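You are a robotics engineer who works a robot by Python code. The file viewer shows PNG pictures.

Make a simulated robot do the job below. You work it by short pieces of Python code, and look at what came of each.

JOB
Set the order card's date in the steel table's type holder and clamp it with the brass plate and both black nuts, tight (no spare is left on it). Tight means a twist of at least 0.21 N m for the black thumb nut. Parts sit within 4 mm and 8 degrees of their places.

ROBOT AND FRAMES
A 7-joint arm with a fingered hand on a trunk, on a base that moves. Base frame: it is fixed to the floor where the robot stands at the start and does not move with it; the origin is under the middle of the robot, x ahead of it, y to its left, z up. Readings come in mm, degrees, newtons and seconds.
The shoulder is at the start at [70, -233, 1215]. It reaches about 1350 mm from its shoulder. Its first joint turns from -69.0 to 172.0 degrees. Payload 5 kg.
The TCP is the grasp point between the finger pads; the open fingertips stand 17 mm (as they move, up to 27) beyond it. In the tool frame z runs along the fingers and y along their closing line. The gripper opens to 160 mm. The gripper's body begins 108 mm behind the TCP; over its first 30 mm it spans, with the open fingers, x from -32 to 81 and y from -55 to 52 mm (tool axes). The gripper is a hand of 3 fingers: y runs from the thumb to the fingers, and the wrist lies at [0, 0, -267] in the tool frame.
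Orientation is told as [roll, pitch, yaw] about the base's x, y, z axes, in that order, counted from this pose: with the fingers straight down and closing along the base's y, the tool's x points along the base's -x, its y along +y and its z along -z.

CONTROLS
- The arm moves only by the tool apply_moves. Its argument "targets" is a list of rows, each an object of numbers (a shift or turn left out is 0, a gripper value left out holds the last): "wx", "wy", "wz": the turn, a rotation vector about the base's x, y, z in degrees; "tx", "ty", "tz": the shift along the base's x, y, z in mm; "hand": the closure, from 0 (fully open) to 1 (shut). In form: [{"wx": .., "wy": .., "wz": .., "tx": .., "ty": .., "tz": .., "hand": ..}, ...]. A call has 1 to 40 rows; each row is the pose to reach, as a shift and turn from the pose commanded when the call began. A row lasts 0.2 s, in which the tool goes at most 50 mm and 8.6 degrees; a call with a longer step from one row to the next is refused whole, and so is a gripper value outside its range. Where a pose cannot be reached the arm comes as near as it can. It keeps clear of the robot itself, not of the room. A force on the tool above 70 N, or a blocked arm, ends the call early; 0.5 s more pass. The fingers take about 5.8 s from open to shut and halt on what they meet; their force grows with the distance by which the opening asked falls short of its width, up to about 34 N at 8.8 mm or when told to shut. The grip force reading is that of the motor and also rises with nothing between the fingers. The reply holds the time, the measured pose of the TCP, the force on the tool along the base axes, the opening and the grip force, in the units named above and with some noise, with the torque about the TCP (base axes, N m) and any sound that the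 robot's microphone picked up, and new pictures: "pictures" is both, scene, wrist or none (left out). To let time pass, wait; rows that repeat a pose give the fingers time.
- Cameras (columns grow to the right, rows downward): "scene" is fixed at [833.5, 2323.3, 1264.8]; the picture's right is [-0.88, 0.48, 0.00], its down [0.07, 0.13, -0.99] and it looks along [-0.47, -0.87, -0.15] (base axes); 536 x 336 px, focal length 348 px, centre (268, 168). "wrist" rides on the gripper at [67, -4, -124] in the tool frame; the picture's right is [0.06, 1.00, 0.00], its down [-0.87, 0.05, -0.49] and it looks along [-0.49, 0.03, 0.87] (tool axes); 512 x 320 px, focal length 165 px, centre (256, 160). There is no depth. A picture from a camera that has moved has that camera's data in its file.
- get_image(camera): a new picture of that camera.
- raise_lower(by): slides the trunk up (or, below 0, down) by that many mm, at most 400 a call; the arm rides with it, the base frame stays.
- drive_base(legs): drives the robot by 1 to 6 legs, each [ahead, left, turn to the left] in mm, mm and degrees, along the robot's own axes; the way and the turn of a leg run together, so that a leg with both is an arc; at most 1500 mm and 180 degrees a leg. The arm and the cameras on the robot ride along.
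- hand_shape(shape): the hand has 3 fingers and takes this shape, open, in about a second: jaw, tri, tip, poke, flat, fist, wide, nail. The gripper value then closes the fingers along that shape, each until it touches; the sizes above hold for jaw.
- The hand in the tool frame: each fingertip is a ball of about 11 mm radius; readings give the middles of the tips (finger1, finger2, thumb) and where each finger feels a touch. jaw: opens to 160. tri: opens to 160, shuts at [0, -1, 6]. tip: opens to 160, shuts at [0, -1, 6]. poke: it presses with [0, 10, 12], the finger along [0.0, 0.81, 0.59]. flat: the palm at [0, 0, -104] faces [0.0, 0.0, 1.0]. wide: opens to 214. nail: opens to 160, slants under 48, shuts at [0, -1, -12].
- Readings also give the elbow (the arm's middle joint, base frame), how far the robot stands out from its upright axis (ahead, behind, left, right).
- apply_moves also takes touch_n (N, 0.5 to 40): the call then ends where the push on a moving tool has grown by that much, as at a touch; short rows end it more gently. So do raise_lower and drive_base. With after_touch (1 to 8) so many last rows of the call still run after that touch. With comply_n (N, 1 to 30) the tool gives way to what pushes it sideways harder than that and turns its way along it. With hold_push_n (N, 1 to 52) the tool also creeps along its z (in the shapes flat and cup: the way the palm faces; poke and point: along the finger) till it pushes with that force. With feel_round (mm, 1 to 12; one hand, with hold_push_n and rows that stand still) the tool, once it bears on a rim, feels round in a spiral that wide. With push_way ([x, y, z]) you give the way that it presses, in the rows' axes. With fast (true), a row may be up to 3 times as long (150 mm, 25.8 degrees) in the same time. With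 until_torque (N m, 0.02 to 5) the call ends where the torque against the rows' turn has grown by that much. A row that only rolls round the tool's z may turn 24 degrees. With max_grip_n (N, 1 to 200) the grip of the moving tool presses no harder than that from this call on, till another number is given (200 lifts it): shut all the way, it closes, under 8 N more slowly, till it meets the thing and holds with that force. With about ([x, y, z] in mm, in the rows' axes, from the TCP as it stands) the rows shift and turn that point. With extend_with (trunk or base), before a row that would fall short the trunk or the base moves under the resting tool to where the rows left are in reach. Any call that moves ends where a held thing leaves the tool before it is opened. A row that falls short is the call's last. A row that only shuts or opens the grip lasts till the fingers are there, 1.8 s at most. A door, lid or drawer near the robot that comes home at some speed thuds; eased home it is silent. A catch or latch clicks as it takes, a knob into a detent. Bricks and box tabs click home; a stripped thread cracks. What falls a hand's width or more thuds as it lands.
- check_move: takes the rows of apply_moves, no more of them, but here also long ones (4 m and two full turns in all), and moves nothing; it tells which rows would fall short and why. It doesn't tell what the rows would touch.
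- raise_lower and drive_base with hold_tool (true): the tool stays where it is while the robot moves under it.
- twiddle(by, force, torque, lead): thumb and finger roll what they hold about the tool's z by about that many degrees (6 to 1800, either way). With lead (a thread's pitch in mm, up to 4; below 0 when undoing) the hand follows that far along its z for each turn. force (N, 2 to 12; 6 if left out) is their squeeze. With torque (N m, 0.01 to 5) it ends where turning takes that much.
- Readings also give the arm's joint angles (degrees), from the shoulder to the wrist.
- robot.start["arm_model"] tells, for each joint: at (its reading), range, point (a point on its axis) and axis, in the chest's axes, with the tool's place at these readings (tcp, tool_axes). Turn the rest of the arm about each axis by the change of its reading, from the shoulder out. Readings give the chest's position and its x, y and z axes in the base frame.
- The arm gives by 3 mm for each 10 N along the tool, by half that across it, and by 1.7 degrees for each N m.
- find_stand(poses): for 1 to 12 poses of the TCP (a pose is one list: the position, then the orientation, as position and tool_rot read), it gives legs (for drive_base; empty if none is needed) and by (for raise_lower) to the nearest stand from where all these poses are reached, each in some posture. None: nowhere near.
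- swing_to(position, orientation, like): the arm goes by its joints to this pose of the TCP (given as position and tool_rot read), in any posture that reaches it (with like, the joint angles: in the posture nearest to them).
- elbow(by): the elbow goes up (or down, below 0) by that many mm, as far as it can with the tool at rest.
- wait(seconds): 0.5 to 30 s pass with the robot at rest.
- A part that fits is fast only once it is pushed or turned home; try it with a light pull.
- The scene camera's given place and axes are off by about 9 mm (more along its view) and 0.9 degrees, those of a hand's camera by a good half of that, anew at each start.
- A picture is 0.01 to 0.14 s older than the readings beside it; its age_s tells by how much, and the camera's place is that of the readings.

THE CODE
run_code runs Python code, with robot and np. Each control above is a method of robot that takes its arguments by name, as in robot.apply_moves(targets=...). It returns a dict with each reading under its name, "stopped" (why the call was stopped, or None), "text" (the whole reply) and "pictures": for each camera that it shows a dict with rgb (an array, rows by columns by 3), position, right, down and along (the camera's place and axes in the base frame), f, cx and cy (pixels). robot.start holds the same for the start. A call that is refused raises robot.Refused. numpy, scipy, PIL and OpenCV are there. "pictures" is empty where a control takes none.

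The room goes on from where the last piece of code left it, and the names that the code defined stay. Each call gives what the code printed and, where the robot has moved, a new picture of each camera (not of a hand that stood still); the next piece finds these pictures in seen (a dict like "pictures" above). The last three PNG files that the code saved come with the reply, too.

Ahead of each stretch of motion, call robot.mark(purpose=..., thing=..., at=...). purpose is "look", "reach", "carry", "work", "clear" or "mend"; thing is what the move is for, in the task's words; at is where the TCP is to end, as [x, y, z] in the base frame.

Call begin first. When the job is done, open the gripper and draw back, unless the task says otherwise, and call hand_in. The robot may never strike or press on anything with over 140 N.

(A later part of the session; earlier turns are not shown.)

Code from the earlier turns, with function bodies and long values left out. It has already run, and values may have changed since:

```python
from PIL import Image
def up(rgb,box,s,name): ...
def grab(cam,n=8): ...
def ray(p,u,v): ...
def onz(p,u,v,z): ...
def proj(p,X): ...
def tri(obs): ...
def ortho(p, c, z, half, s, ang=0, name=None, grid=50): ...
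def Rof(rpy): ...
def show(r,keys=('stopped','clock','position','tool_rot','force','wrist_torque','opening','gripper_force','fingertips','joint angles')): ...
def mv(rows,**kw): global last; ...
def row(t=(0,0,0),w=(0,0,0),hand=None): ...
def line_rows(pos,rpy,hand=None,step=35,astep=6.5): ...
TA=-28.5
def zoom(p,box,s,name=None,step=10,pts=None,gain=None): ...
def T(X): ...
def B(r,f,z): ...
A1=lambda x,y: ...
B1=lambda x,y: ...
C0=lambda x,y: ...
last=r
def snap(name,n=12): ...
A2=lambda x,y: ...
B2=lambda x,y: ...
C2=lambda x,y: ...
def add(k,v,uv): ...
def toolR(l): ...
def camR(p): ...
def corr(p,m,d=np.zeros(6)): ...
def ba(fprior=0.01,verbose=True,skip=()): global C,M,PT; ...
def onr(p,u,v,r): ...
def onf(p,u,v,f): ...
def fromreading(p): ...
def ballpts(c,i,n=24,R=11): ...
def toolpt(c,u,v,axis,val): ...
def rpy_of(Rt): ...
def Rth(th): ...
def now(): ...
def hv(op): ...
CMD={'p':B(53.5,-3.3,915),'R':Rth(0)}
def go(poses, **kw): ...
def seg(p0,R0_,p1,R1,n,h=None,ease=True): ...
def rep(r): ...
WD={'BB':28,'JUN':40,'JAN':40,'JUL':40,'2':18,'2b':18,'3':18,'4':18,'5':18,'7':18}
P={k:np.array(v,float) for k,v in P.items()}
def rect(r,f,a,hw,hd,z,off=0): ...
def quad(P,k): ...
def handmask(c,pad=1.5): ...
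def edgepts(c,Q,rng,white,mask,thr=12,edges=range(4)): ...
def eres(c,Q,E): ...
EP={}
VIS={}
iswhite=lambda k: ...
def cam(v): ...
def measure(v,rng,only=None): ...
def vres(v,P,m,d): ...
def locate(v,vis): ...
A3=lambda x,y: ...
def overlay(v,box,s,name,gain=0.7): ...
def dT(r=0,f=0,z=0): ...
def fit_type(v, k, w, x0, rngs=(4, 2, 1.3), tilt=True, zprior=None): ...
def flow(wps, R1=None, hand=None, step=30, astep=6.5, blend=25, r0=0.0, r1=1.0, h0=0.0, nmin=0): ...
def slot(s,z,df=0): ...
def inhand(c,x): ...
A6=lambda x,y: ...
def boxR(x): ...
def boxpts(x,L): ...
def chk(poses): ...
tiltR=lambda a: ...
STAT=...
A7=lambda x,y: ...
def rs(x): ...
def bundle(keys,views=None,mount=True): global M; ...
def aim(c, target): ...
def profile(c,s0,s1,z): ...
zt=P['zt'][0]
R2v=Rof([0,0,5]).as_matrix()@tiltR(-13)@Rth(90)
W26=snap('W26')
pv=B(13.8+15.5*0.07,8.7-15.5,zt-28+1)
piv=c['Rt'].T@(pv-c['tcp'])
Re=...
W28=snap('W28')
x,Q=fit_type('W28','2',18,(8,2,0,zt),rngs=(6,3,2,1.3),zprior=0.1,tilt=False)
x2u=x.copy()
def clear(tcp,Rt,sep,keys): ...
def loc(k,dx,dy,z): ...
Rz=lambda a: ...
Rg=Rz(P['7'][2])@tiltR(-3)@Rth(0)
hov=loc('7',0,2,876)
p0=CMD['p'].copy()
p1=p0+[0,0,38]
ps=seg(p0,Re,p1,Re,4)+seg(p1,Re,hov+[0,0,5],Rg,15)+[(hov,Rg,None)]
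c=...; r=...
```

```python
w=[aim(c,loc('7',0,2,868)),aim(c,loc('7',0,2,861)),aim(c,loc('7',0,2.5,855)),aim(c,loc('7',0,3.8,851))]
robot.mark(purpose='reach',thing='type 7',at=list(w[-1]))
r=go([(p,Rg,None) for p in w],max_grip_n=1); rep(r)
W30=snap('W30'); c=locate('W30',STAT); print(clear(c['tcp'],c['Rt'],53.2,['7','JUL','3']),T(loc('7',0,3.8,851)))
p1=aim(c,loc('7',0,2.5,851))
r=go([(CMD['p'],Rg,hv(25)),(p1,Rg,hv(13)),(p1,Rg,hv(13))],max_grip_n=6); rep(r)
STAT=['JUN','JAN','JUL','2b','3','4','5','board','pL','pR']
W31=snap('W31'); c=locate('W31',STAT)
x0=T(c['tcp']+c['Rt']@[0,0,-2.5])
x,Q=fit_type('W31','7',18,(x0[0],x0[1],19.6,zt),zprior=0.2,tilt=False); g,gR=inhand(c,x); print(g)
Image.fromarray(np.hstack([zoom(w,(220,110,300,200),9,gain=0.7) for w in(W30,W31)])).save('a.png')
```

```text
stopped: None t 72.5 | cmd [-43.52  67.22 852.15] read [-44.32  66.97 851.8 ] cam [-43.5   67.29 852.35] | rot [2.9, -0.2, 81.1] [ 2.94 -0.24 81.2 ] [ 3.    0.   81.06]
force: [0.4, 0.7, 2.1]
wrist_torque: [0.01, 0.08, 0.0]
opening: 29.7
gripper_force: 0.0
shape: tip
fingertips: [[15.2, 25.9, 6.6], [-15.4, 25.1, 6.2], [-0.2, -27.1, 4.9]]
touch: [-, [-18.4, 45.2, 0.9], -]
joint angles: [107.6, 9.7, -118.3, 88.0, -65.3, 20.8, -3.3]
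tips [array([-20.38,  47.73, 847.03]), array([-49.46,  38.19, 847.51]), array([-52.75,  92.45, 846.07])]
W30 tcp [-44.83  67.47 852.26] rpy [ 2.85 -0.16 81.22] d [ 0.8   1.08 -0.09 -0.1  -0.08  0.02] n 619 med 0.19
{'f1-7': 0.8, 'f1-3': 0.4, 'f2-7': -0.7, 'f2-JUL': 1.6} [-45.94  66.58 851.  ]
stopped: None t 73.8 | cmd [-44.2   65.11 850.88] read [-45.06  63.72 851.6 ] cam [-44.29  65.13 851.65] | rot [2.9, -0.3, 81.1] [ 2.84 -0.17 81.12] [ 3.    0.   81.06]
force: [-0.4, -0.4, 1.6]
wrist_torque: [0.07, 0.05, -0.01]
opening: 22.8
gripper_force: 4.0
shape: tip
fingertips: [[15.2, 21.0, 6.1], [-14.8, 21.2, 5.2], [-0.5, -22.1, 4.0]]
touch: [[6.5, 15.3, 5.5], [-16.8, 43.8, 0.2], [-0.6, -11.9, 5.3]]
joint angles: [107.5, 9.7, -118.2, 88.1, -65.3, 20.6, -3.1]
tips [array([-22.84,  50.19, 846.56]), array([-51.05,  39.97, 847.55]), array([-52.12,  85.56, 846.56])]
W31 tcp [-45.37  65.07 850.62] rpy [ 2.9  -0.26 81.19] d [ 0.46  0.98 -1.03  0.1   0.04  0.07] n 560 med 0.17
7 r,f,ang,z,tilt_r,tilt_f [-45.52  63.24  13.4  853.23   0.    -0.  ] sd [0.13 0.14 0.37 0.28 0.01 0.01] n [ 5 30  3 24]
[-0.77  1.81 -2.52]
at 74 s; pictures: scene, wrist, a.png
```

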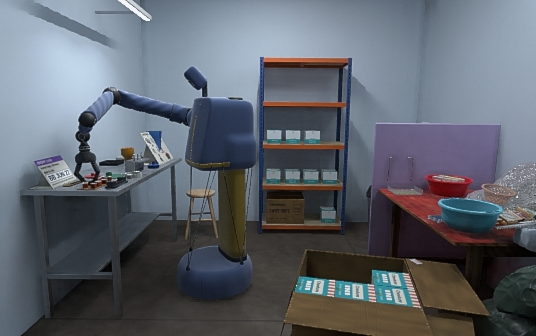

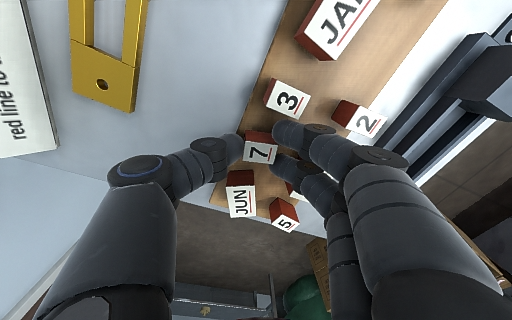

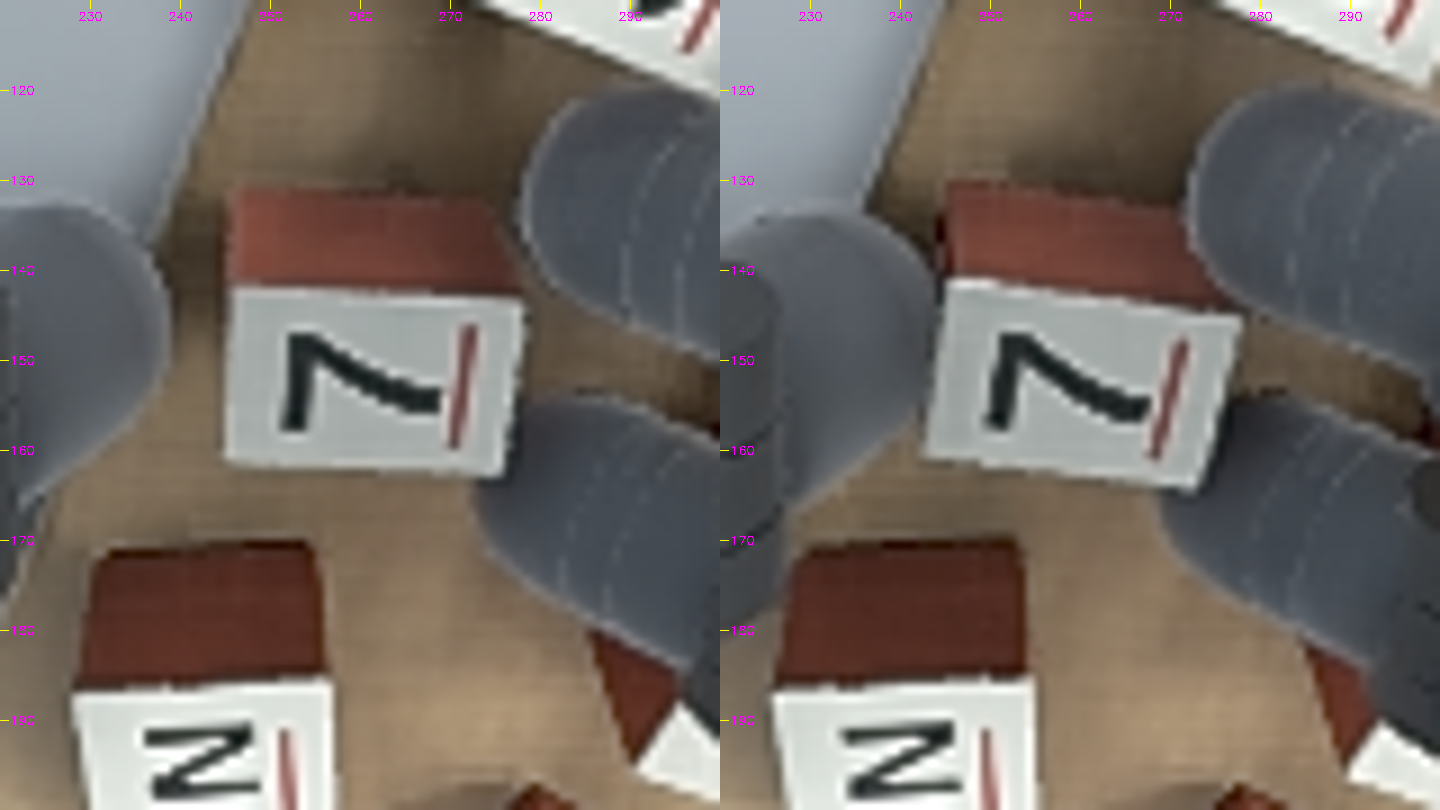

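```python
robot.mark(purpose='carry',thing='type 7',at=list(slot(26,861)))
p0=CMD['p'].copy()
r=go([(p0+[0,0,z],Rg,hv(10)) for z in(1.5,3,5)]); rep(r)
W32=snap('W32'); c=locate('W32',STAT)
x0=T(c['tcp']+c['Rt']@g)
x,Q=fit_type('W32','7',18,(x0[0],x0[1],14,x0[2]),zprior=0.5,tilt=True); g,gR=inhand(c,x); print(g)
Image.fromarray(np.hstack([zoom(w,(220,110,300,200),9,gain=0.7) for w in(W31,W32)])).save('a.png')
```

```text
stopped: None t 74.7 | cmd [-44.2   65.11 855.88] read [-46.37  64.03 856.2 ] cam [-43.98  65.11 855.98] | rot [2.7, -0.3, 81.1] [ 2.89 -0.28 81.11] [ 3.    0.   81.06]
force: [0.1, -0.8, -0.6]
wrist_torque: [0.03, 0.01, 0.01]
opening: 20.7
gripper_force: 5.2
shape: tip
fingertips: [[15.0, 19.5, 5.8], [-14.8, 21.2, 5.2], [0.2, -22.1, 5.3]]
touch: [[7.3, 14.6, 5.7], [-10.7, 13.1, 5.7], [-1.4, -12.2, 5.2]]
joint angles: [107.8, 9.7, -118.0, 88.2, -65.5, 20.7, -3.0]
tips [array([-23.24,  51.52, 851.1 ]), array([-50.75,  39.95, 851.93]), array([-51.14,  85.71, 849.58])]
W32 tcp [-45.94  64.76 854.68] rpy [ 2.78 -0.24 81.17] d [ 0.62  1.89 -1.3  -0.05 -0.1   0.06] n 574 med 0.17
7 r,f,ang,z,tilt_r,tilt_f [-46.35  62.8   13.35 856.9   -1.06  -1.42] sd [0.24 0.15 0.82 0.52 1.69 0.75] n [ 4 28  6 24]
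[-1.05  1.81 -2.13]
at 75 s; pictures: scene, wrist, a.png
```

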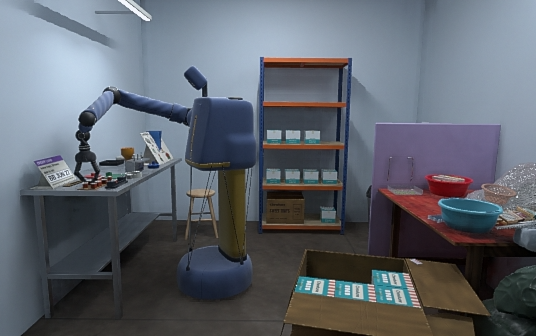

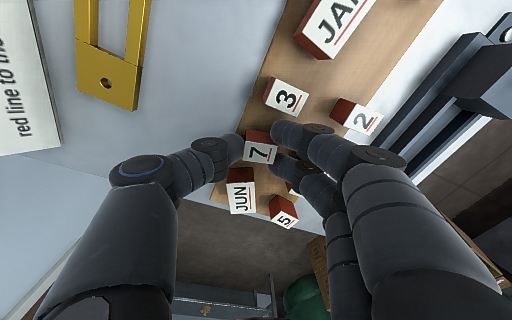

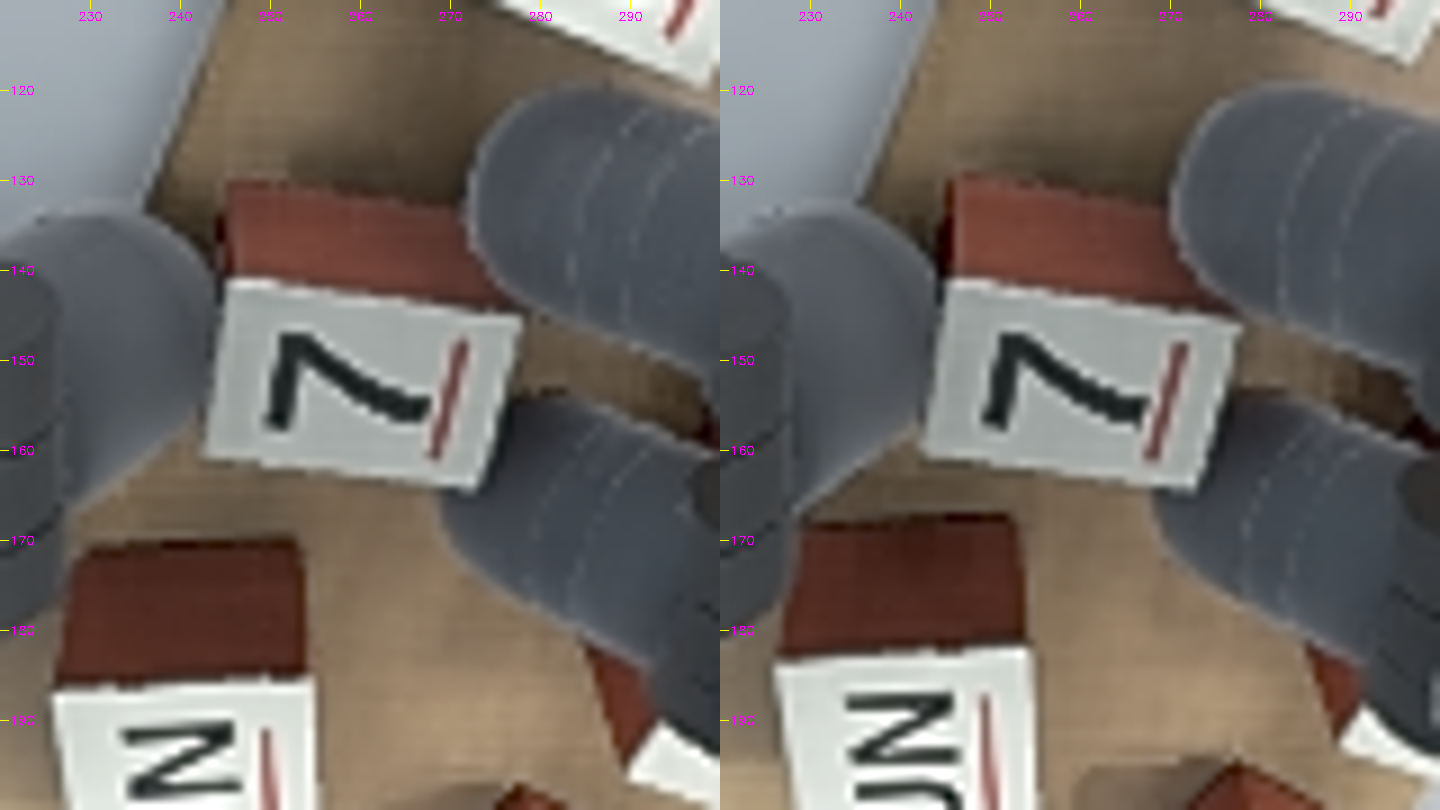

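```python
p0=CMD['p'].copy()
r=go([(p0+[0,0,z],Rg,None) for z in(1,2.5,4.5,7)]); rep(r)
W33=snap('W33'); c=locate('W33',STAT)
x0=T(c['tcp']+c['Rt']@g)
x,Q=fit_type('W33','7',18,(x0[0],x0[1],14,x0[2]),zprior=0.5,tilt=True); g,gR=inhand(c,x); print(g)
Image.fromarray(np.hstack([zoom(w,(230,120,290,180),12,gain=0.7) for w in(W32,W33)])).save('a.png')
```

```text
stopped: None t 75.8 | cmd [-44.2   65.11 862.88] read [-45.74  65.17 862.3 ] cam [-45.01  66.13 862.04] | rot [2.6, -0.2, 81.1] [ 2.85 -0.24 81.19] [ 3.    0.   81.06]
force: [0.1, 0.7, 0.1]
wrist_torque: [0.03, -0.02, -0.01]
opening: 20.4
gripper_force: 6.5
shape: tip
fingertips: [[15.0, 19.3, 5.0], [-14.8, 21.2, 5.2], [-0.2, -21.3, 4.0]]
touch: [[7.1, 16.3, 6.3], [-10.8, 12.6, 6.0], [-0.7, -11.9, 4.9]]
joint angles: [108.2, 9.8, -117.8, 88.2, -65.8, 21.1, -3.2]
tips [array([-24.32,  52.79, 857.94]), array([-51.74,  40.95, 857.96]), array([-52.31,  85.89, 856.98])]
W33 tcp [-46.22  65.9  861.62] rpy [ 2.72 -0.2  81.18] d [ 0.38  1.17 -0.41 -0.06 -0.12 -0.01] n 570 med 0.17
7 r,f,ang,z,tilt_r,tilt_f [-46.57  63.6   11.37 863.81   1.68  -0.25] sd [0.2  0.21 1.53 0.45 2.98 0.85] n [ 4 27  1 24]
[-1.11  2.15 -2.08]
at 76 s; pictures: scene, wrist, a.png
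```

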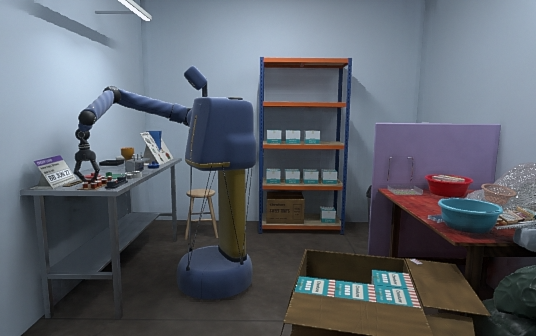

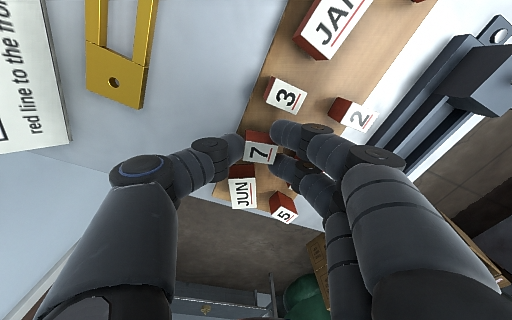

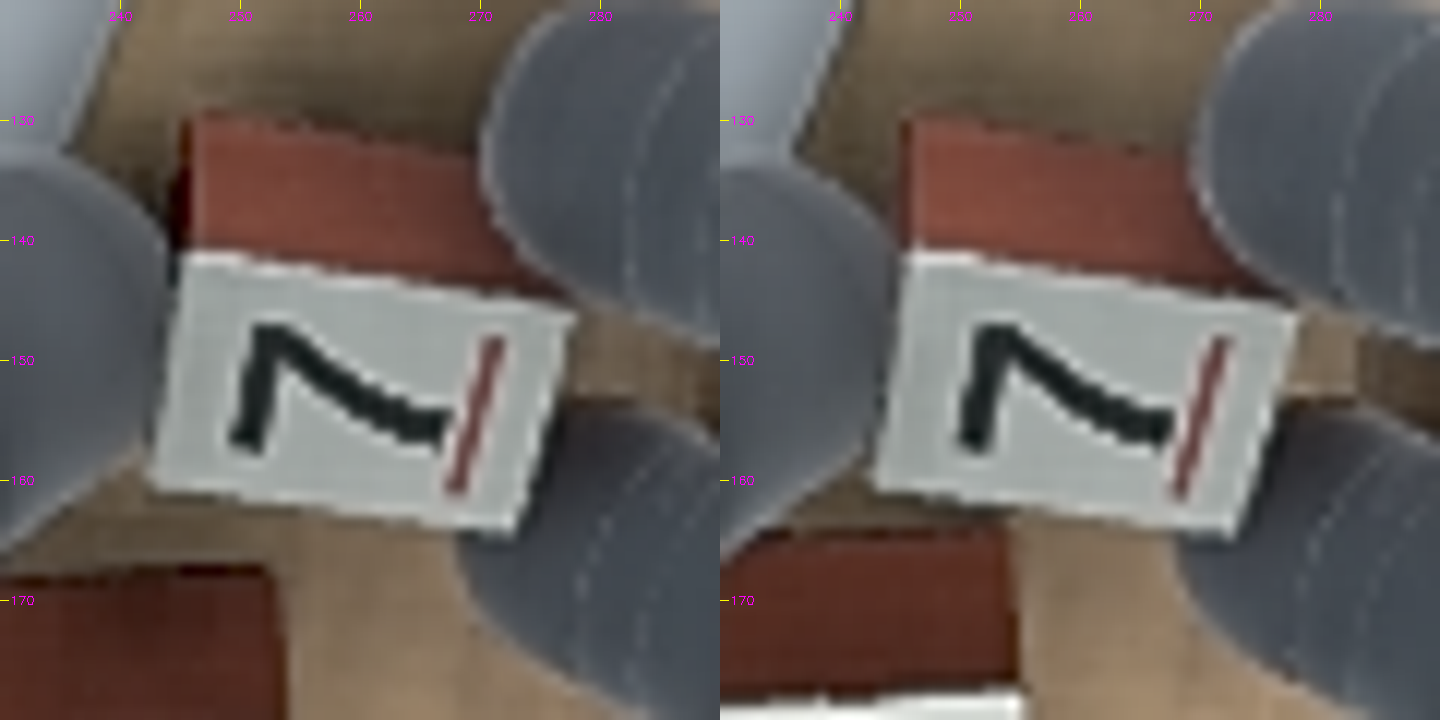

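```python
Rp=Rz(-13.2)@Rg; hov=aim(c,slot(24,878,0.3)-Rp@g)
robot.mark(purpose='carry',thing='type 7',at=list(hov-[0,0,15]))
r=go(flow([CMD['p']+[0,0,31],hov+[0,0,16],hov],Rp,step=24,blend=12,r0=0.15),max_grip_n=5); rep(r)
P['zs']=np.array([859.9]); P['s_BB']=np.array([*T(slot(-40.2,0))[:2],-0.3])
W34=snap('W34'); c=locate('W34',STAT); x0=T(c['tcp']+c['Rt']@g); print('pred',x0,'slot',T(slot(24,0)))
Image.fromarray(np.hstack([zoom(w,(220,70,300,200),8,gain=0.7) for w in(W33,W34)])).save('a.png')
x,Q=fit_type('W34','7',18,(x0[0],x0[1],-0.3,x0[2]),zprior=0.5,tilt=True)
ortho(c,slot(20,0),859.6,(90,35),8,TA+P['H'][2],'b.png',grid=5)
```

```text
stopped: None t 78.4 | cmd [ 24.62 -80.38 877.07] read [ 22.09 -80.29 875.8 ] cam [ 23.62 -80.71 876.57] | rot [3.0, 0.0, 68.1] [ 2.95 -0.08 68.13] [ 3.    0.   67.86]
force: [0.0, -0.2, -0.3]
wrist_torque: [0.04, 0.0, -0.01]
opening: 19.7
gripper_force: 5.1
shape: tip
fingertips: [[15.0, 19.3, 5.0], [-14.8, 21.2, 5.2], [0.0, -22.7, 4.9]]
touch: [[7.7, 16.3, 6.5], [-11.1, 12.4, 6.1], [-1.1, -12.2, 5.6]]
joint angles: [108.4, 14.5, -110.4, 111.0, -67.8, 13.5, 27.6]
tips [array([ 40.76, -98.38, 872.55]), array([  11.38, -103.72,  872.49]), array([ 21.02, -58.44, 870.51])]
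W34 tcp [ 22.99 -81.35 875.92] rpy [ 3.01 -0.14 68.07] d [-0.26  0.85 -0.65  0.07  0.04 -0.05] n 676 med 0.30
pred [ 22.13 -83.49 878.11] slot [ 21.72 -82.03   0.  ]
7 r,f,ang,z,tilt_r,tilt_f [ 22.28 -83.3   -0.57 877.93  -0.73   0.27] sd [0.22 0.09 0.72 0.43 1.54 0.7 ] n [ 4 26 10 24]
at 78 s; pictures: scene, wrist, a.png, b.png
```

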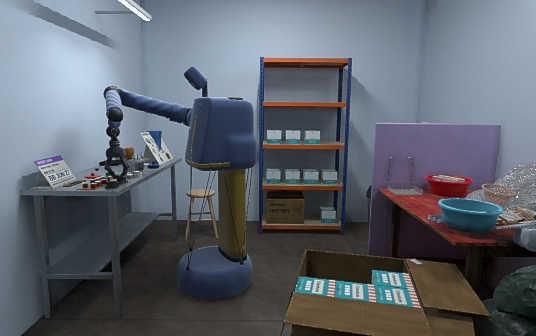

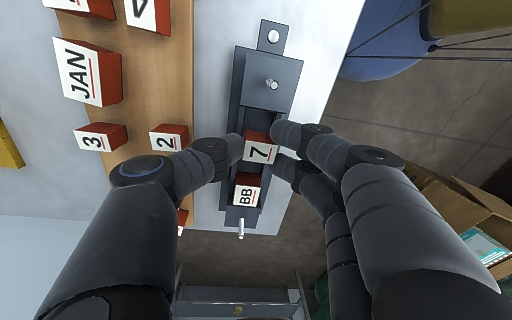

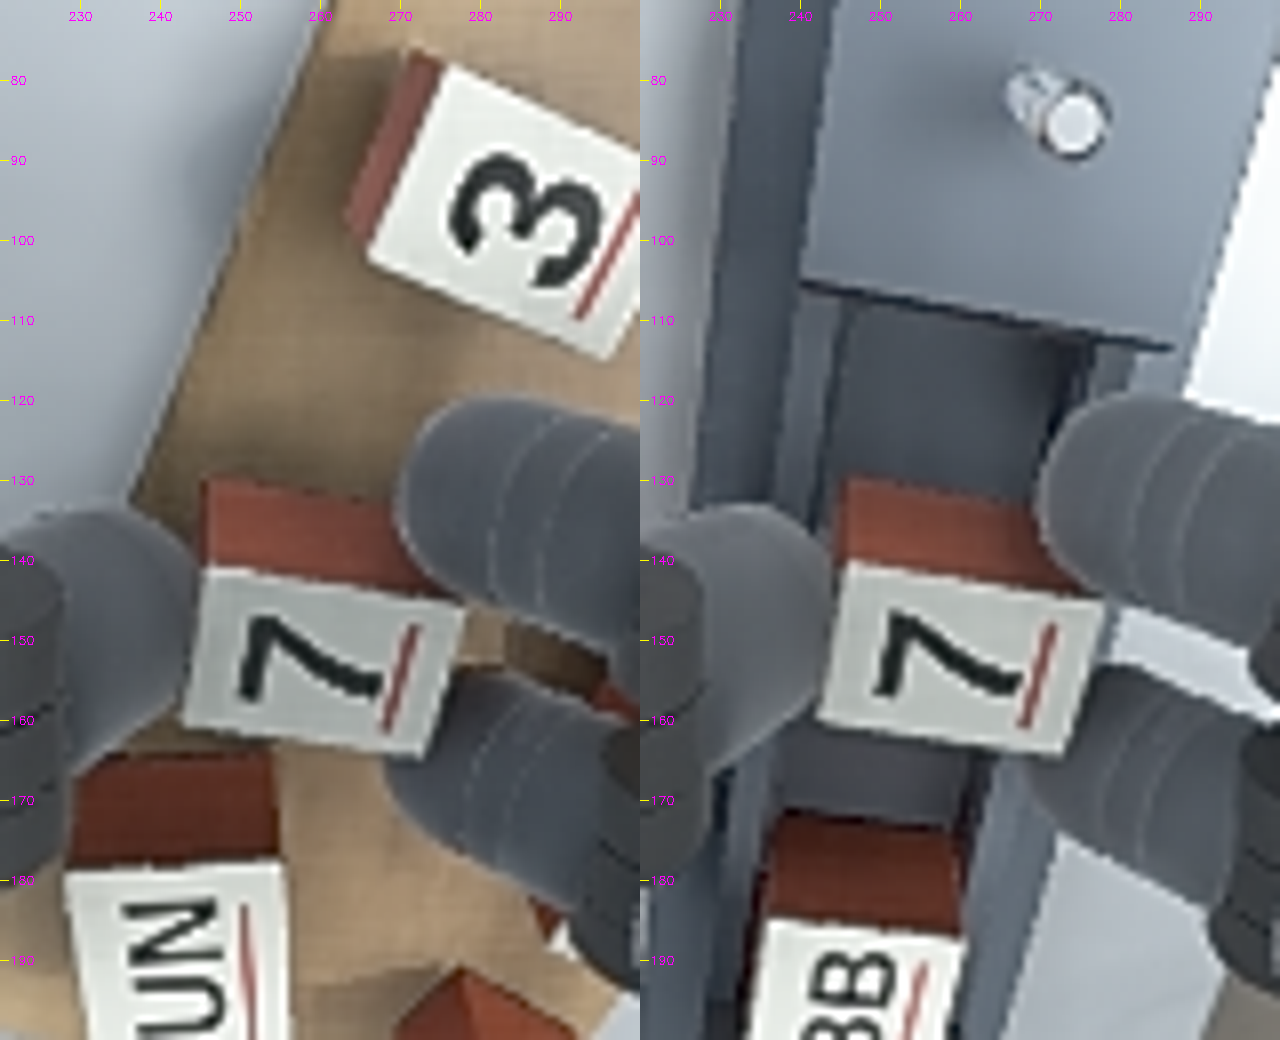

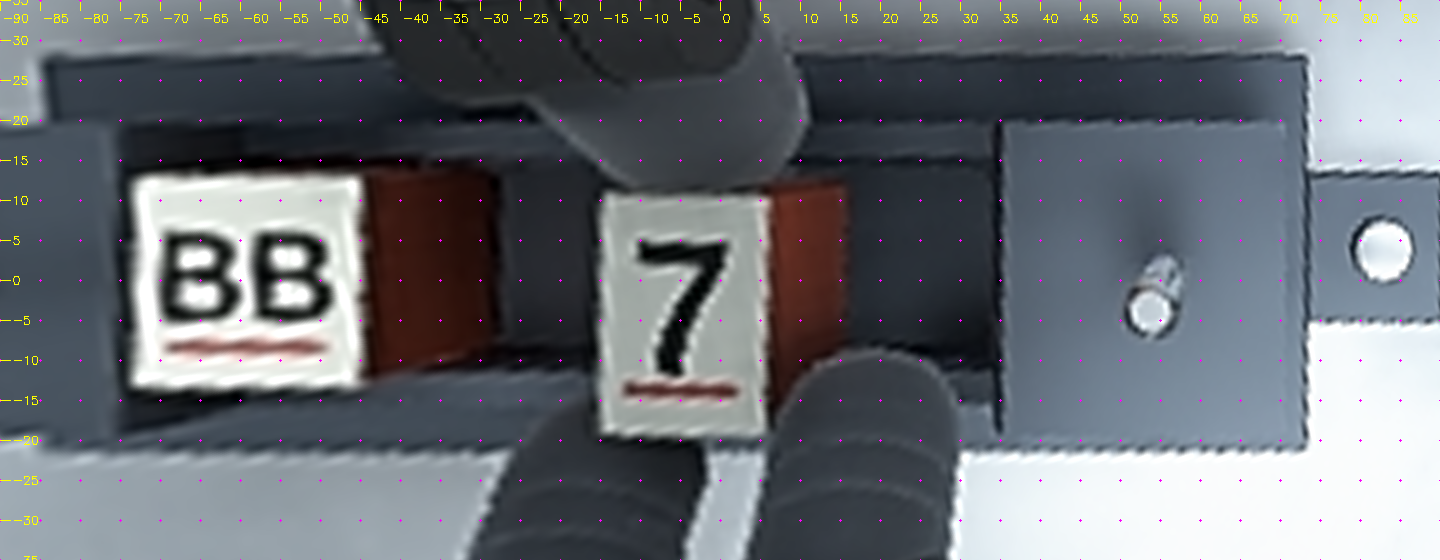

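```python
xb,_=fit_type('W34','BB',28,(*P['s_BB'],859.9),zprior=1,tilt=False); P['s_BB']=xb[:3].copy(); P['zs']=xb[3:4].copy()
STAT=['JUN','JAN','2b','3','4','5','board','pL','pR','s_BB']
p1=CMD['p']+dT(-0.3,1.4,-3); tg=CMD['p']+dT(-0.3,1.4,-15)
robot.mark(purpose='carry',thing='type 7',at=list(tg))
r=go([(p1,Rp,None)]+seg(p1,Rp,tg,Rp,5,ease=False),touch_n=2); rep(r)
W35=snap('W35'); c=locate('W35',STAT); x0=T(c['tcp']+c['Rt']@g); print('pred',x0)
x,Q=fit_type('W35','7',18,(x0[0],x0[1],-0.5,x0[2]),zprior=1,tilt=True)
if x[3]<866.5 and abs(x[1]+82)<1.5:
    robot.mark(purpose='clear',thing='type 7',at=list(CMD['p']))
    r=go([(CMD['p']+[0,0,0.5],Rp,hv(34))]); rep(r)
W36=snap('W36'); c=locate('W36',STAT)
Image.fromarray(np.hstack([zoom(w,(220,70,300,200),8,gain=0.6) for w in(W35,W36)])).save('a.png')
x,Q=fit_type('W36','7',18,(x0[0],x0[1],-0.5,860),zprior=3,tilt=True)
```

```text
BB r,f,ang,z,tilt_r,tilt_f [-40.14 -81.65   0.05 860.93  -0.    -0.  ] sd [0.43 0.09 0.42 0.48 0.01 0.01] n [17 22 17 20]
stopped: None t 79.9 | cmd [ 24.32 -78.98 862.07] read [ 22.19 -79.44 861.7 ] cam [ 24.16 -79.52 861.56] | rot [3.0, 0.0, 68.1] [ 3.12 -0.05 68.08] [ 3.    0.   67.86]
force: [-0.1, 0.1, 0.7]
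wrist_torque: [-0.03, 0.03, 0.0]
opening: 19.7
gripper_force: 4.8
shape: tip
fingertips: [[15.0, 19.3, 5.0], [-14.8, 21.2, 5.2], [0.5, -21.8, 5.2]]
touch: [[7.1, 16.4, 6.8], [-10.8, 13.1, 5.9], [-1.3, -11.5, 5.8]]
joint angles: [107.4, 14.4, -110.9, 110.6, -67.5, 12.4, 27.2]
tips [array([ 41.29, -97.22, 857.61]), array([  11.91, -102.53,  857.54]), array([ 22.18, -58.12, 855.18])]
W35 tcp [ 23.22 -79.86 861.22] rpy [ 3.01 -0.26 68.13] d [ 0.15  0.99 -0.34  0.16 -0.18  0.05] n 760 med 0.34
pred [ 22.36 -82.01 863.42]
7 r,f,ang,z,tilt_r,tilt_f [ 22.48 -82.    -0.97 863.15   0.57   0.36] sd [0.34 0.18 1.34 0.67 2.69 0.85] n [ 4 26  3 23]
stopped: None t 81.1 | cmd [ 24.32 -78.98 862.57] read [ 22.15 -79.35 862.  ] cam [ 24.08 -79.38 861.77] | rot [3.0, 0.0, 68.1] [ 3.1  -0.06 68.06] [ 3.    0.   67.86]
force: [-0.1, 0.1, 0.9]
wrist_torque: [-0.03, 0.01, 0.02]
opening: 33.4
gripper_force: 0.1
shape: tip
fingertips: [[14.7, 26.8, 5.7], [-15.9, 27.2, 7.5], [-0.6, -29.6, 5.1]]
joint angles: [107.4, 14.4, -110.9, 110.6, -67.5, 12.4, 27.2]
tips [array([  41.77, -104.59,  857.51]), array([  11.43, -108.58,  855.77]), array([ 20.13, -50.36, 855.08])]
W36 tcp [ 23.16 -79.67 861.51] rpy [ 3.   -0.27 68.11] d [ 0.18  0.95 -0.26  0.16 -0.18  0.05] n 774 med 0.35
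7 r,f,ang,z,tilt_r,tilt_f [ 21.28 -81.64  -2.14 859.91  -0.09  -0.95] sd [0.3  0.1  0.55 0.61 1.2  0.75] n [15 29 17 27]
at 81 s; pictures: scene, wrist, a.png
```

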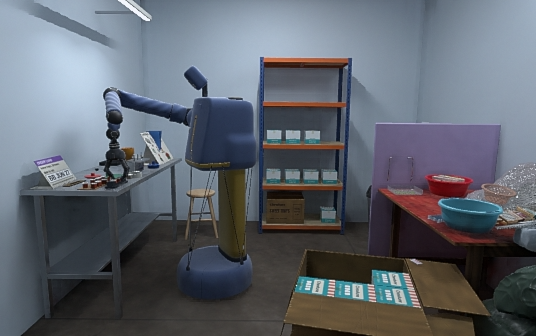

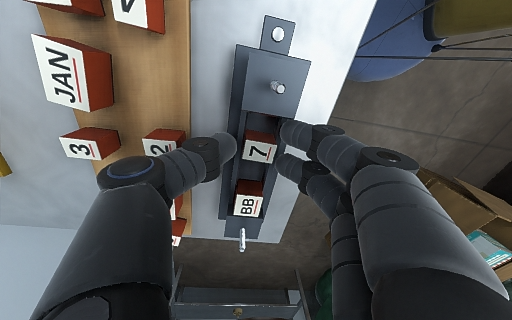

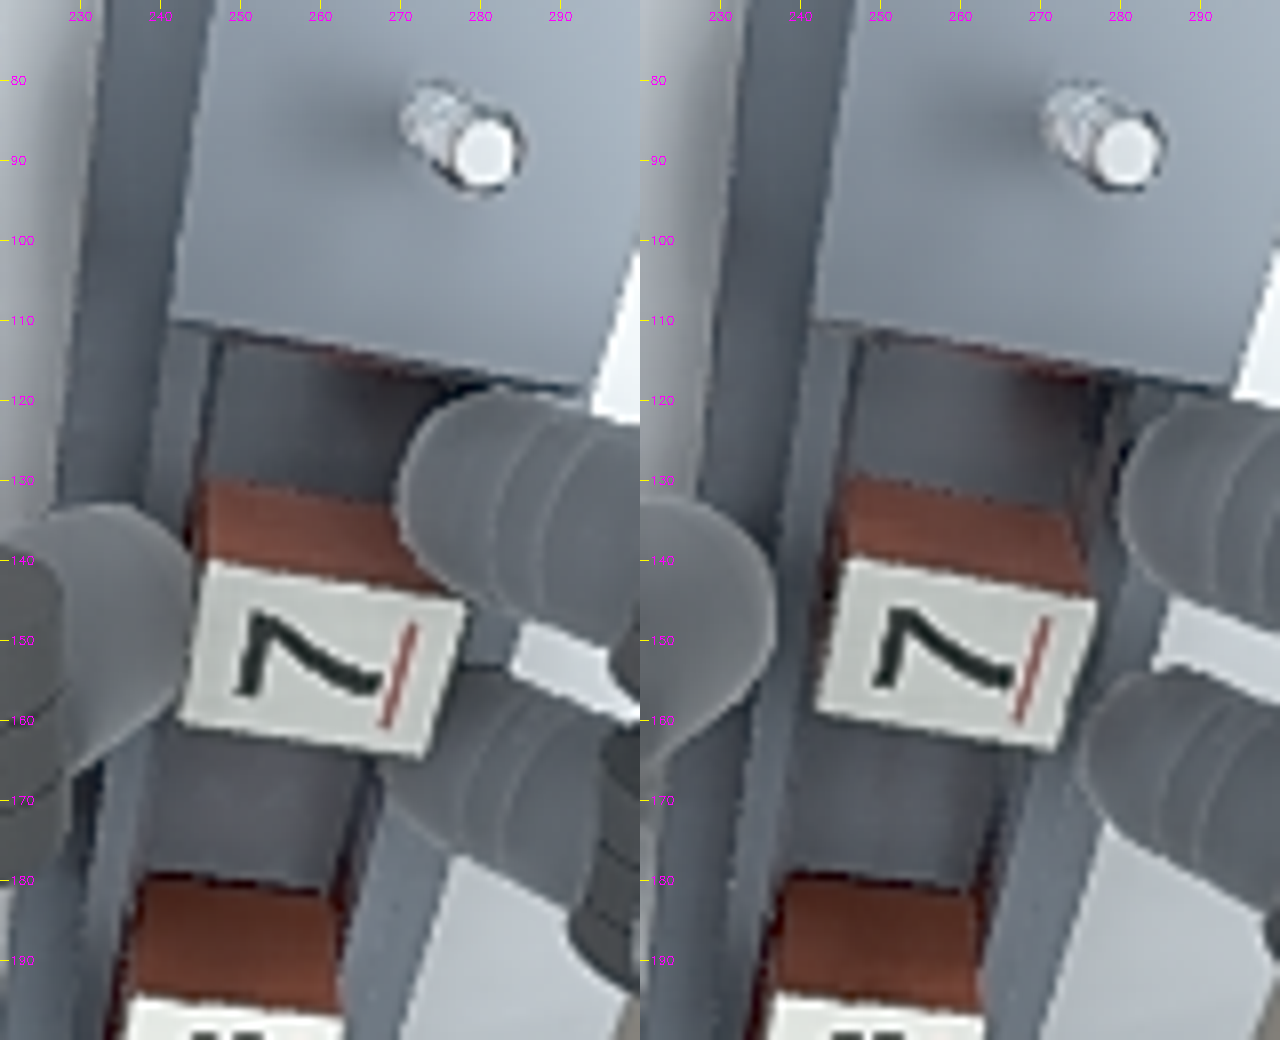

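```python
th=c['Rt']@np.array([0,-29,4.8])
w=[aim(c,slot(s,z,df)-th) for s,df,z in[(-3,32,860),(-3,-1,859),(-2,-1,846.5)]]
tg=aim(c,slot(24.6,846.5,-1)-th)
robot.mark(purpose='reach',thing='type 7',at=list(w[-1]))
r=go(flow(w,step=11,blend=8),max_grip_n=1); rep(r)
robot.mark(purpose='work',thing='type 7',at=list(tg))
r=go(seg(CMD['p'],Rp,tg,Rp,8),touch_n=2.5); rep(r)
W37=snap('W37'); c=locate('W37',STAT); print(T(c['tcp']+th),T(slot(24.6,846.5)))
zoom(W37,(160,70,300,220),7,'a.png',gain=0.6)
ortho(c,slot(20,0),859.9,(70,35),10,TA+P['H'][2],'b.png',grid=5)
```

```text
stopped: None t 83.0 | cmd [   0.22 -110.72  853.87] read [  -2.08 -111.85  853.4 ] cam [  -0.91 -111.09  853.72] | rot [3.0, 0.0, 68.1] [ 3.17 -0.18 68.06] [ 3.    0.   67.86]
force: [-0.4, 0.2, -0.5]
wrist_torque: [-0.01, 0.0, 0.0]
opening: 33.4
gripper_force: 0.0
shape: tip
fingertips: [[15.4, 27.2, 6.0], [-15.9, 27.2, 7.5], [-0.6, -29.6, 5.1]]
joint angles: [106.5, 10.8, -110.1, 110.0, -67.2, 11.8, 30.3]
tips [array([  17.51, -136.65,  849.19]), array([ -13.58, -140.3 ,  847.79]), array([ -4.87, -82.08, 846.99])]
stopped: None t 84.9 | cmd [  26.82 -110.86  853.87] read [  25.23 -111.01  852.6 ] cam [  25.34 -110.78  854.16] | rot [3.0, 0.0, 68.1] [ 3.06 -0.15 68.2 ] [ 3.    0.   67.86]
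force: [0.1, 0.4, -0.3]
wrist_torque: [0.02, 0.02, -0.01]
opening: 33.4
gripper_force: 0.1
shape: tip
fingertips: [[15.4, 27.2, 6.0], [-15.9, 27.2, 7.5], [-0.6, -29.6, 5.1]]
touch: [-, -, [11.2, -28.5, 4.3]]
joint angles: [107.1, 13.1, -110.6, 113.4, -66.8, 11.0, 31.1]
tips [array([  43.83, -136.28,  849.58]), array([  12.74, -140.01,  848.17]), array([ 21.31, -81.76, 847.5 ])]
W37 tcp [  25.31 -112.34  853.37] rpy [ 3.07 -0.13 68.06] d [-1.36  0.77 -0.79 -0.01  0.02 -0.15] n 602 med 0.37
[ 21.97 -83.83 847.07] [ 22.32 -82.04 846.5 ]
at 85 s; pictures: scene, wrist, a.png, b.png
```

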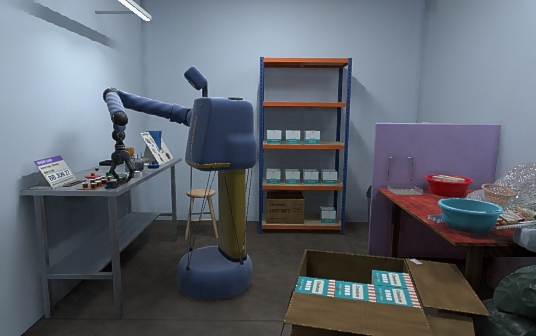

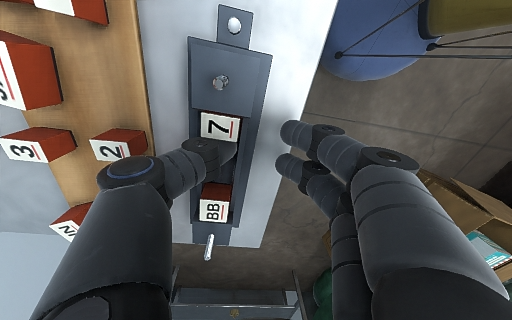

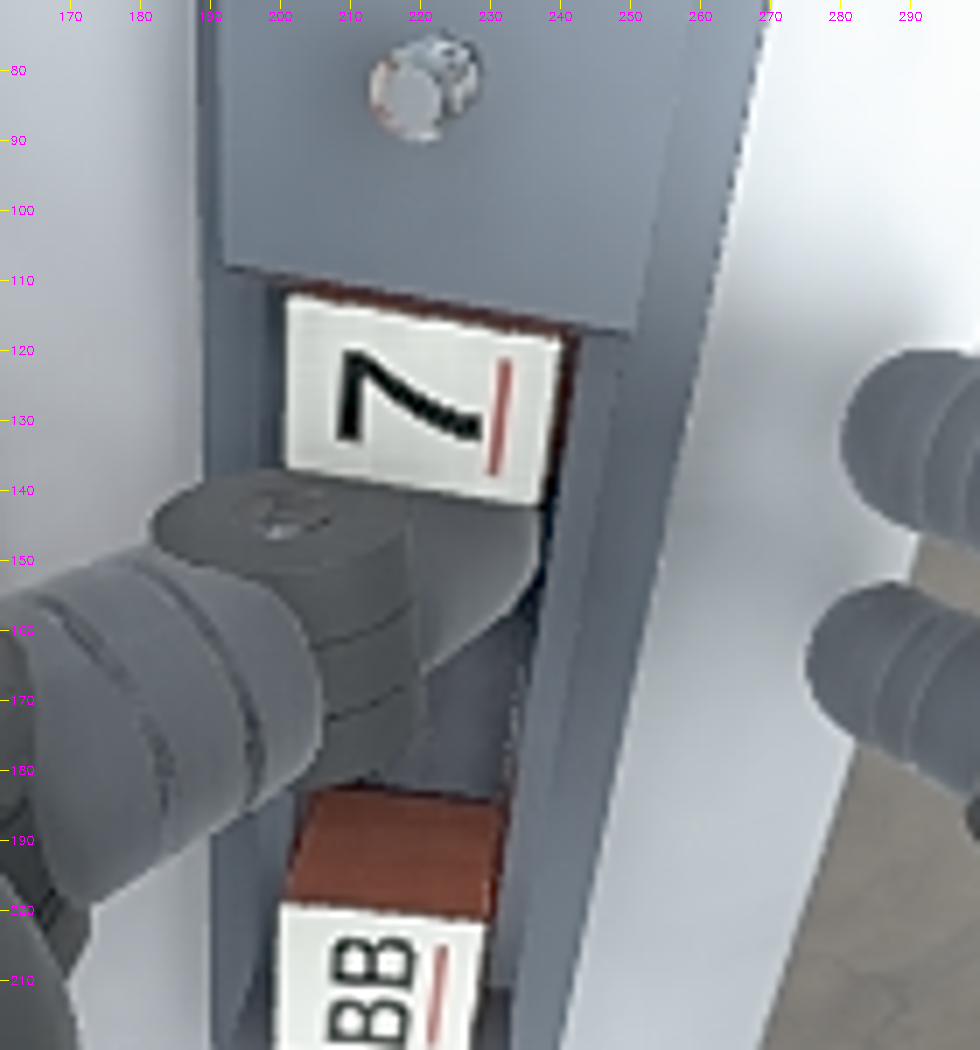

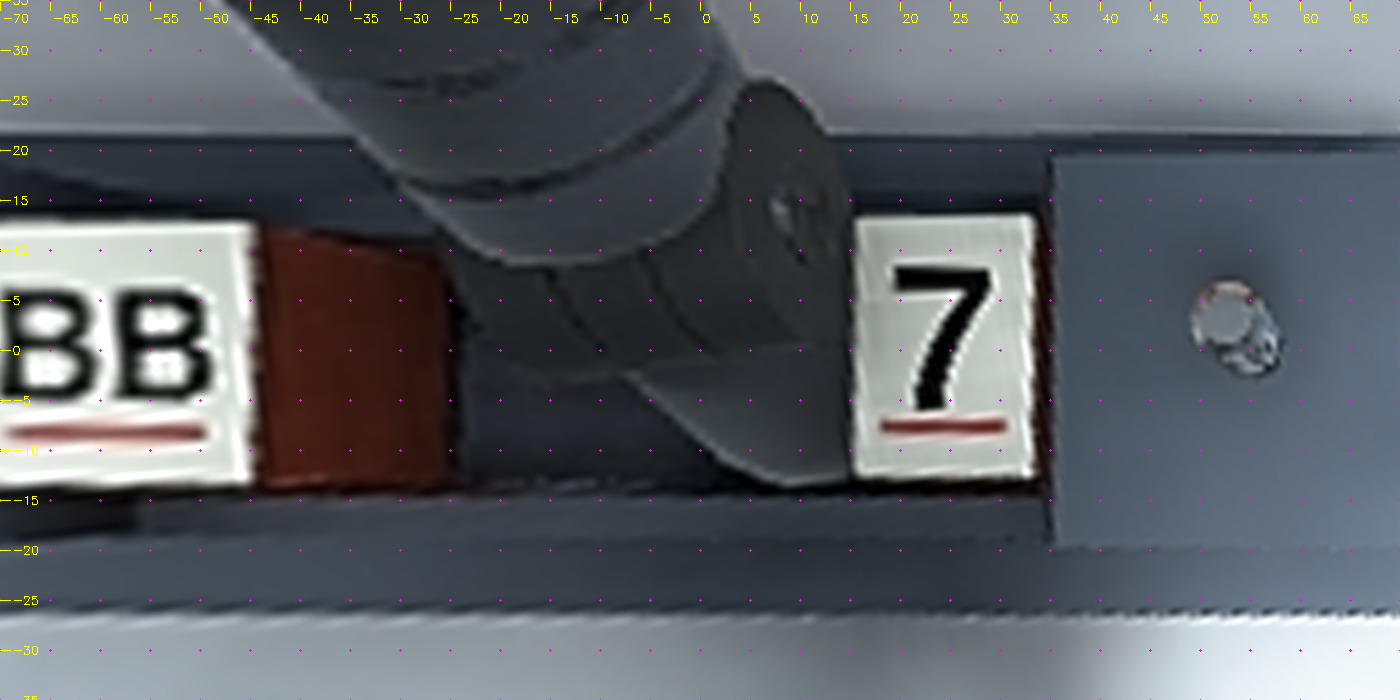

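```python
P['s_7']=np.array([*T(slot(44.3,0,0.3))[:2],0]); P['2']=x2u[:3].copy(); P['zs']=np.array([860.0]); P['s_BB'][0]=-41.2
for v in list(EP):
    for k in('2','BB'): EP[v].pop(k,None)
    VIS[v]=[k for k in VIS[v] if k not in('2','BB')]
Rg=Rz(P['2'][2])@tiltR(-2)@Rth(0); hov=aim(c,loc('2',0,1,875))
robot.mark(purpose='reach',thing='type 2',at=list(hov-[0,0,24]))
p0=CMD['p'].copy()
r=go(flow([p0+dT(-6,0,0),p0+dT(-6,0,38),hov+[0,0,14],hov],Rg,step=20,blend=12,r0=0.3)); rep(r)
STAT=['JUN','JAN','2b','3','4','5','board','pL','pR','s_7']
W38=snap('W38'); c=locate('W38',STAT)
x,Q=fit_type('W38','2',18,(*P['2'],zt),zprior=0.1,tilt=False); P['2']=x[:3].copy()
print([T(c['tcp']+c['Rt']@np.array(t)) for t in last['fingertips']])
for k in('JUL','3','JUN'): xx,_=fit_type('W38',k,WD[k],(*P[k],zt),zprior=0.1,tilt=False); print(P[k])
```

```text
stopped: None t 87.5 | cmd [  9.11   1.81 875.5 ] read [  6.48   1.7  873.7 ] cam [  7.29   1.1  874.16] | rot [2.0, 0.1, 65.0] [ 2.03  0.05 65.05] [ 2.    0.   64.74]
force: [0.1, -0.4, 0.5]
wrist_torque: [0.0, 0.0, 0.02]
opening: 33.7
gripper_force: 0.1
shape: tip
fingertips: [[15.4, 27.2, 6.0], [-15.9, 27.2, 7.5], [-0.6, -29.6, 5.1]]
joint angles: [108.7, 15.1, -113.2, 102.2, -67.9, 15.4, 21.2]
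tips [array([ 24.36, -25.29, 869.14]), array([ -6.88, -27.28, 867.61]), array([  4.87,  30.41, 868.02])]
W38 tcp [  6.75   0.78 874.02] rpy [ 2.09  0.14 65.04] d [-0.02  0.62 -0.14 -0.05  0.09 -0.02] n 888 med 0.22
2 r,f,ang,z,tilt_r,tilt_f [  7.58  -0.49   3.48 853.42  -0.    -0.  ] sd [0.07 0.07 0.43 0.1  0.01 0.01] n [ 0 26 15 23]
[array([ 23.82, -25.62, 869.05]), array([ -7.41, -27.6 , 867.48]), array([  4.35,  30.08, 867.84])]
JUL r,f,ang,z,tilt_r,tilt_f [-57.89   5.08  -0.66 853.45  -0.     0.  ] sd [0.12 0.06 0.29 0.1  0.01 0.01] n [25 22 25 19]
[-57.3    6.95  -0.28]
3 r,f,ang,z,tilt_r,tilt_f [ -1.74  74.37   0.53 853.43   0.     0.  ] sd [0.18 0.29 1.43 0.1  0.01 0.01] n [ 1 14  0  0]
[-1.52 61.51  0.92]
JUN r,f,ang,z,tilt_r,tilt_f [-100.5    57.47   25.01  853.49    0.      0.  ] sd [0.17 0.09 0.4  0.12 0.01 0.01] n [24 13 18 16]
[-100.64   57.5    25.38]
at 88 s; pictures: scene, wrist
```

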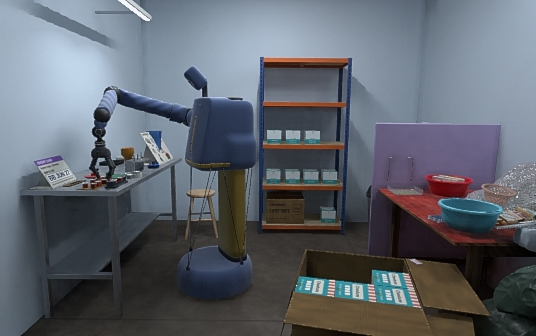

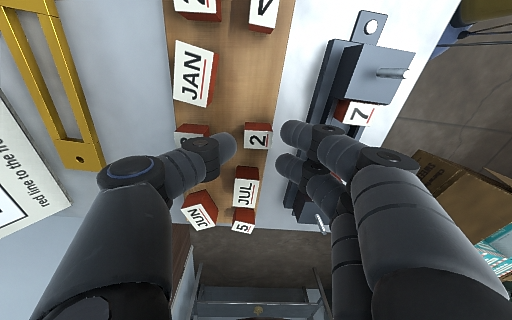

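```python
P['JUL']=np.array([-57.89,5.08,-0.66])
for v in list(EP): EP[v].pop('JUL',None); VIS[v]=[k for k in VIS[v] if k!='JUL']
STAT=['JUN','JAN','JUL','2b','3','4','5','board','pL','pR','s_7']
tg=aim(c,loc('2',0.3,-1,850.7))
robot.mark(purpose='reach',thing='type 2',at=list(tg))
r=go(flow([tg],step=12)); rep(r)
W39=snap('W39'); c=locate('W39',STAT)
x,Q=fit_type('W39','2',18,(*P['2'],zt),zprior=0.1,tilt=False); P['2']=x[:3].copy(); print(inhand(c,x)[0])
p1=aim(c,loc('2',0.3,0.8,850.7))
r=go([((CMD['p']+p1)/2,Rg,hv(27)),(p1,Rg,hv(10)),(p1,Rg,hv(10))],max_grip_n=5); rep(r)
W40=snap('W40'); c=locate('W40',STAT)
x,Q=fit_type('W40','2',18,(*P['2'],zt),zprior=0.2,tilt=False); g,gR=inhand(c,x); print(g)
Image.fromarray(np.hstack([zoom(w,(220,110,300,200),9,gain=0.7) for w in(W39,W40)])).save('a.png')
```

```text
stopped: None t 88.8 | cmd [ 10.3   -0.44 852.18] read [  8.62  -0.78 850.5 ] cam [ 11.04  -0.11 849.74] | rot [2.0, 0.0, 65.0] [ 2.06  0.07 65.03] [ 2.    0.   64.74]
force: [0.1, 0.1, 0.7]
wrist_torque: [0.01, -0.01, -0.01]
opening: 33.7
gripper_force: 0.1
shape: tip
fingertips: [[15.4, 27.2, 6.0], [-15.9, 27.2, 7.5], [-0.6, -29.6, 5.1]]
joint angles: [107.0, 15.0, -113.8, 102.3, -67.2, 13.6, 21.3]
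tips [array([ 28.11, -26.51, 844.74]), array([ -3.13, -28.49, 843.2 ]), array([  8.64,  29.19, 843.58])]
W39 tcp [  8.85  -0.82 850.22] rpy [ 2.02  0.11 65.03] d [ 0.42  2.27  0.48 -0.05 -0.02  0.  ] n 811 med 0.23
2 r,f,ang,z,tilt_r,tilt_f [  7.58  -0.53   3.1  853.43  -0.    -0.  ] sd [0.06 0.05 0.29 0.1  0.01 0.01] n [17 31 17 28]
[-1.24 -0.25 -3.22]
stopped: None t 90.1 | cmd [  9.29   0.66 852.66] read [  7.85  -0.63 850.8 ] cam [  9.17   0.99 851.56] | rot [2.0, 0.0, 65.0] [ 2.02  0.14 64.98] [ 2.    0.   64.74]
force: [-0.3, -0.6, 0.0]
wrist_torque: [0.0, -0.01, -0.01]
opening: 22.2
gripper_force: 3.6
shape: tip
fingertips: [[15.2, 20.1, 5.7], [-15.3, 19.9, 5.5], [0.7, -22.3, 3.9]]
touch: [[8.7, 13.5, 5.9], [-9.5, 13.3, 6.3], [0.6, -11.9, 5.8]]
joint angles: [107.0, 14.9, -113.8, 102.0, -67.2, 13.7, 21.1]
tips [array([ 25.59, -18.34, 846.61]), array([ -4.87, -19.98, 846.72]), array([  8.54,  23.14, 846.87])]
W40 tcp [  7.41   0.13 850.89] rpy [ 1.95  0.13 65.  ] d [ 0.09  1.96 -0.67 -0.02 -0.07  0.02] n 758 med 0.25
2 r,f,ang,z,tilt_r,tilt_f [  6.92  -0.52   2.83 853.47  -0.     0.  ] sd [0.1  0.08 0.36 0.19 0.01 0.01] n [ 7 29  4 22]
[-0.52  0.71 -2.56]
at 90 s; pictures: scene, wrist, a.png
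```

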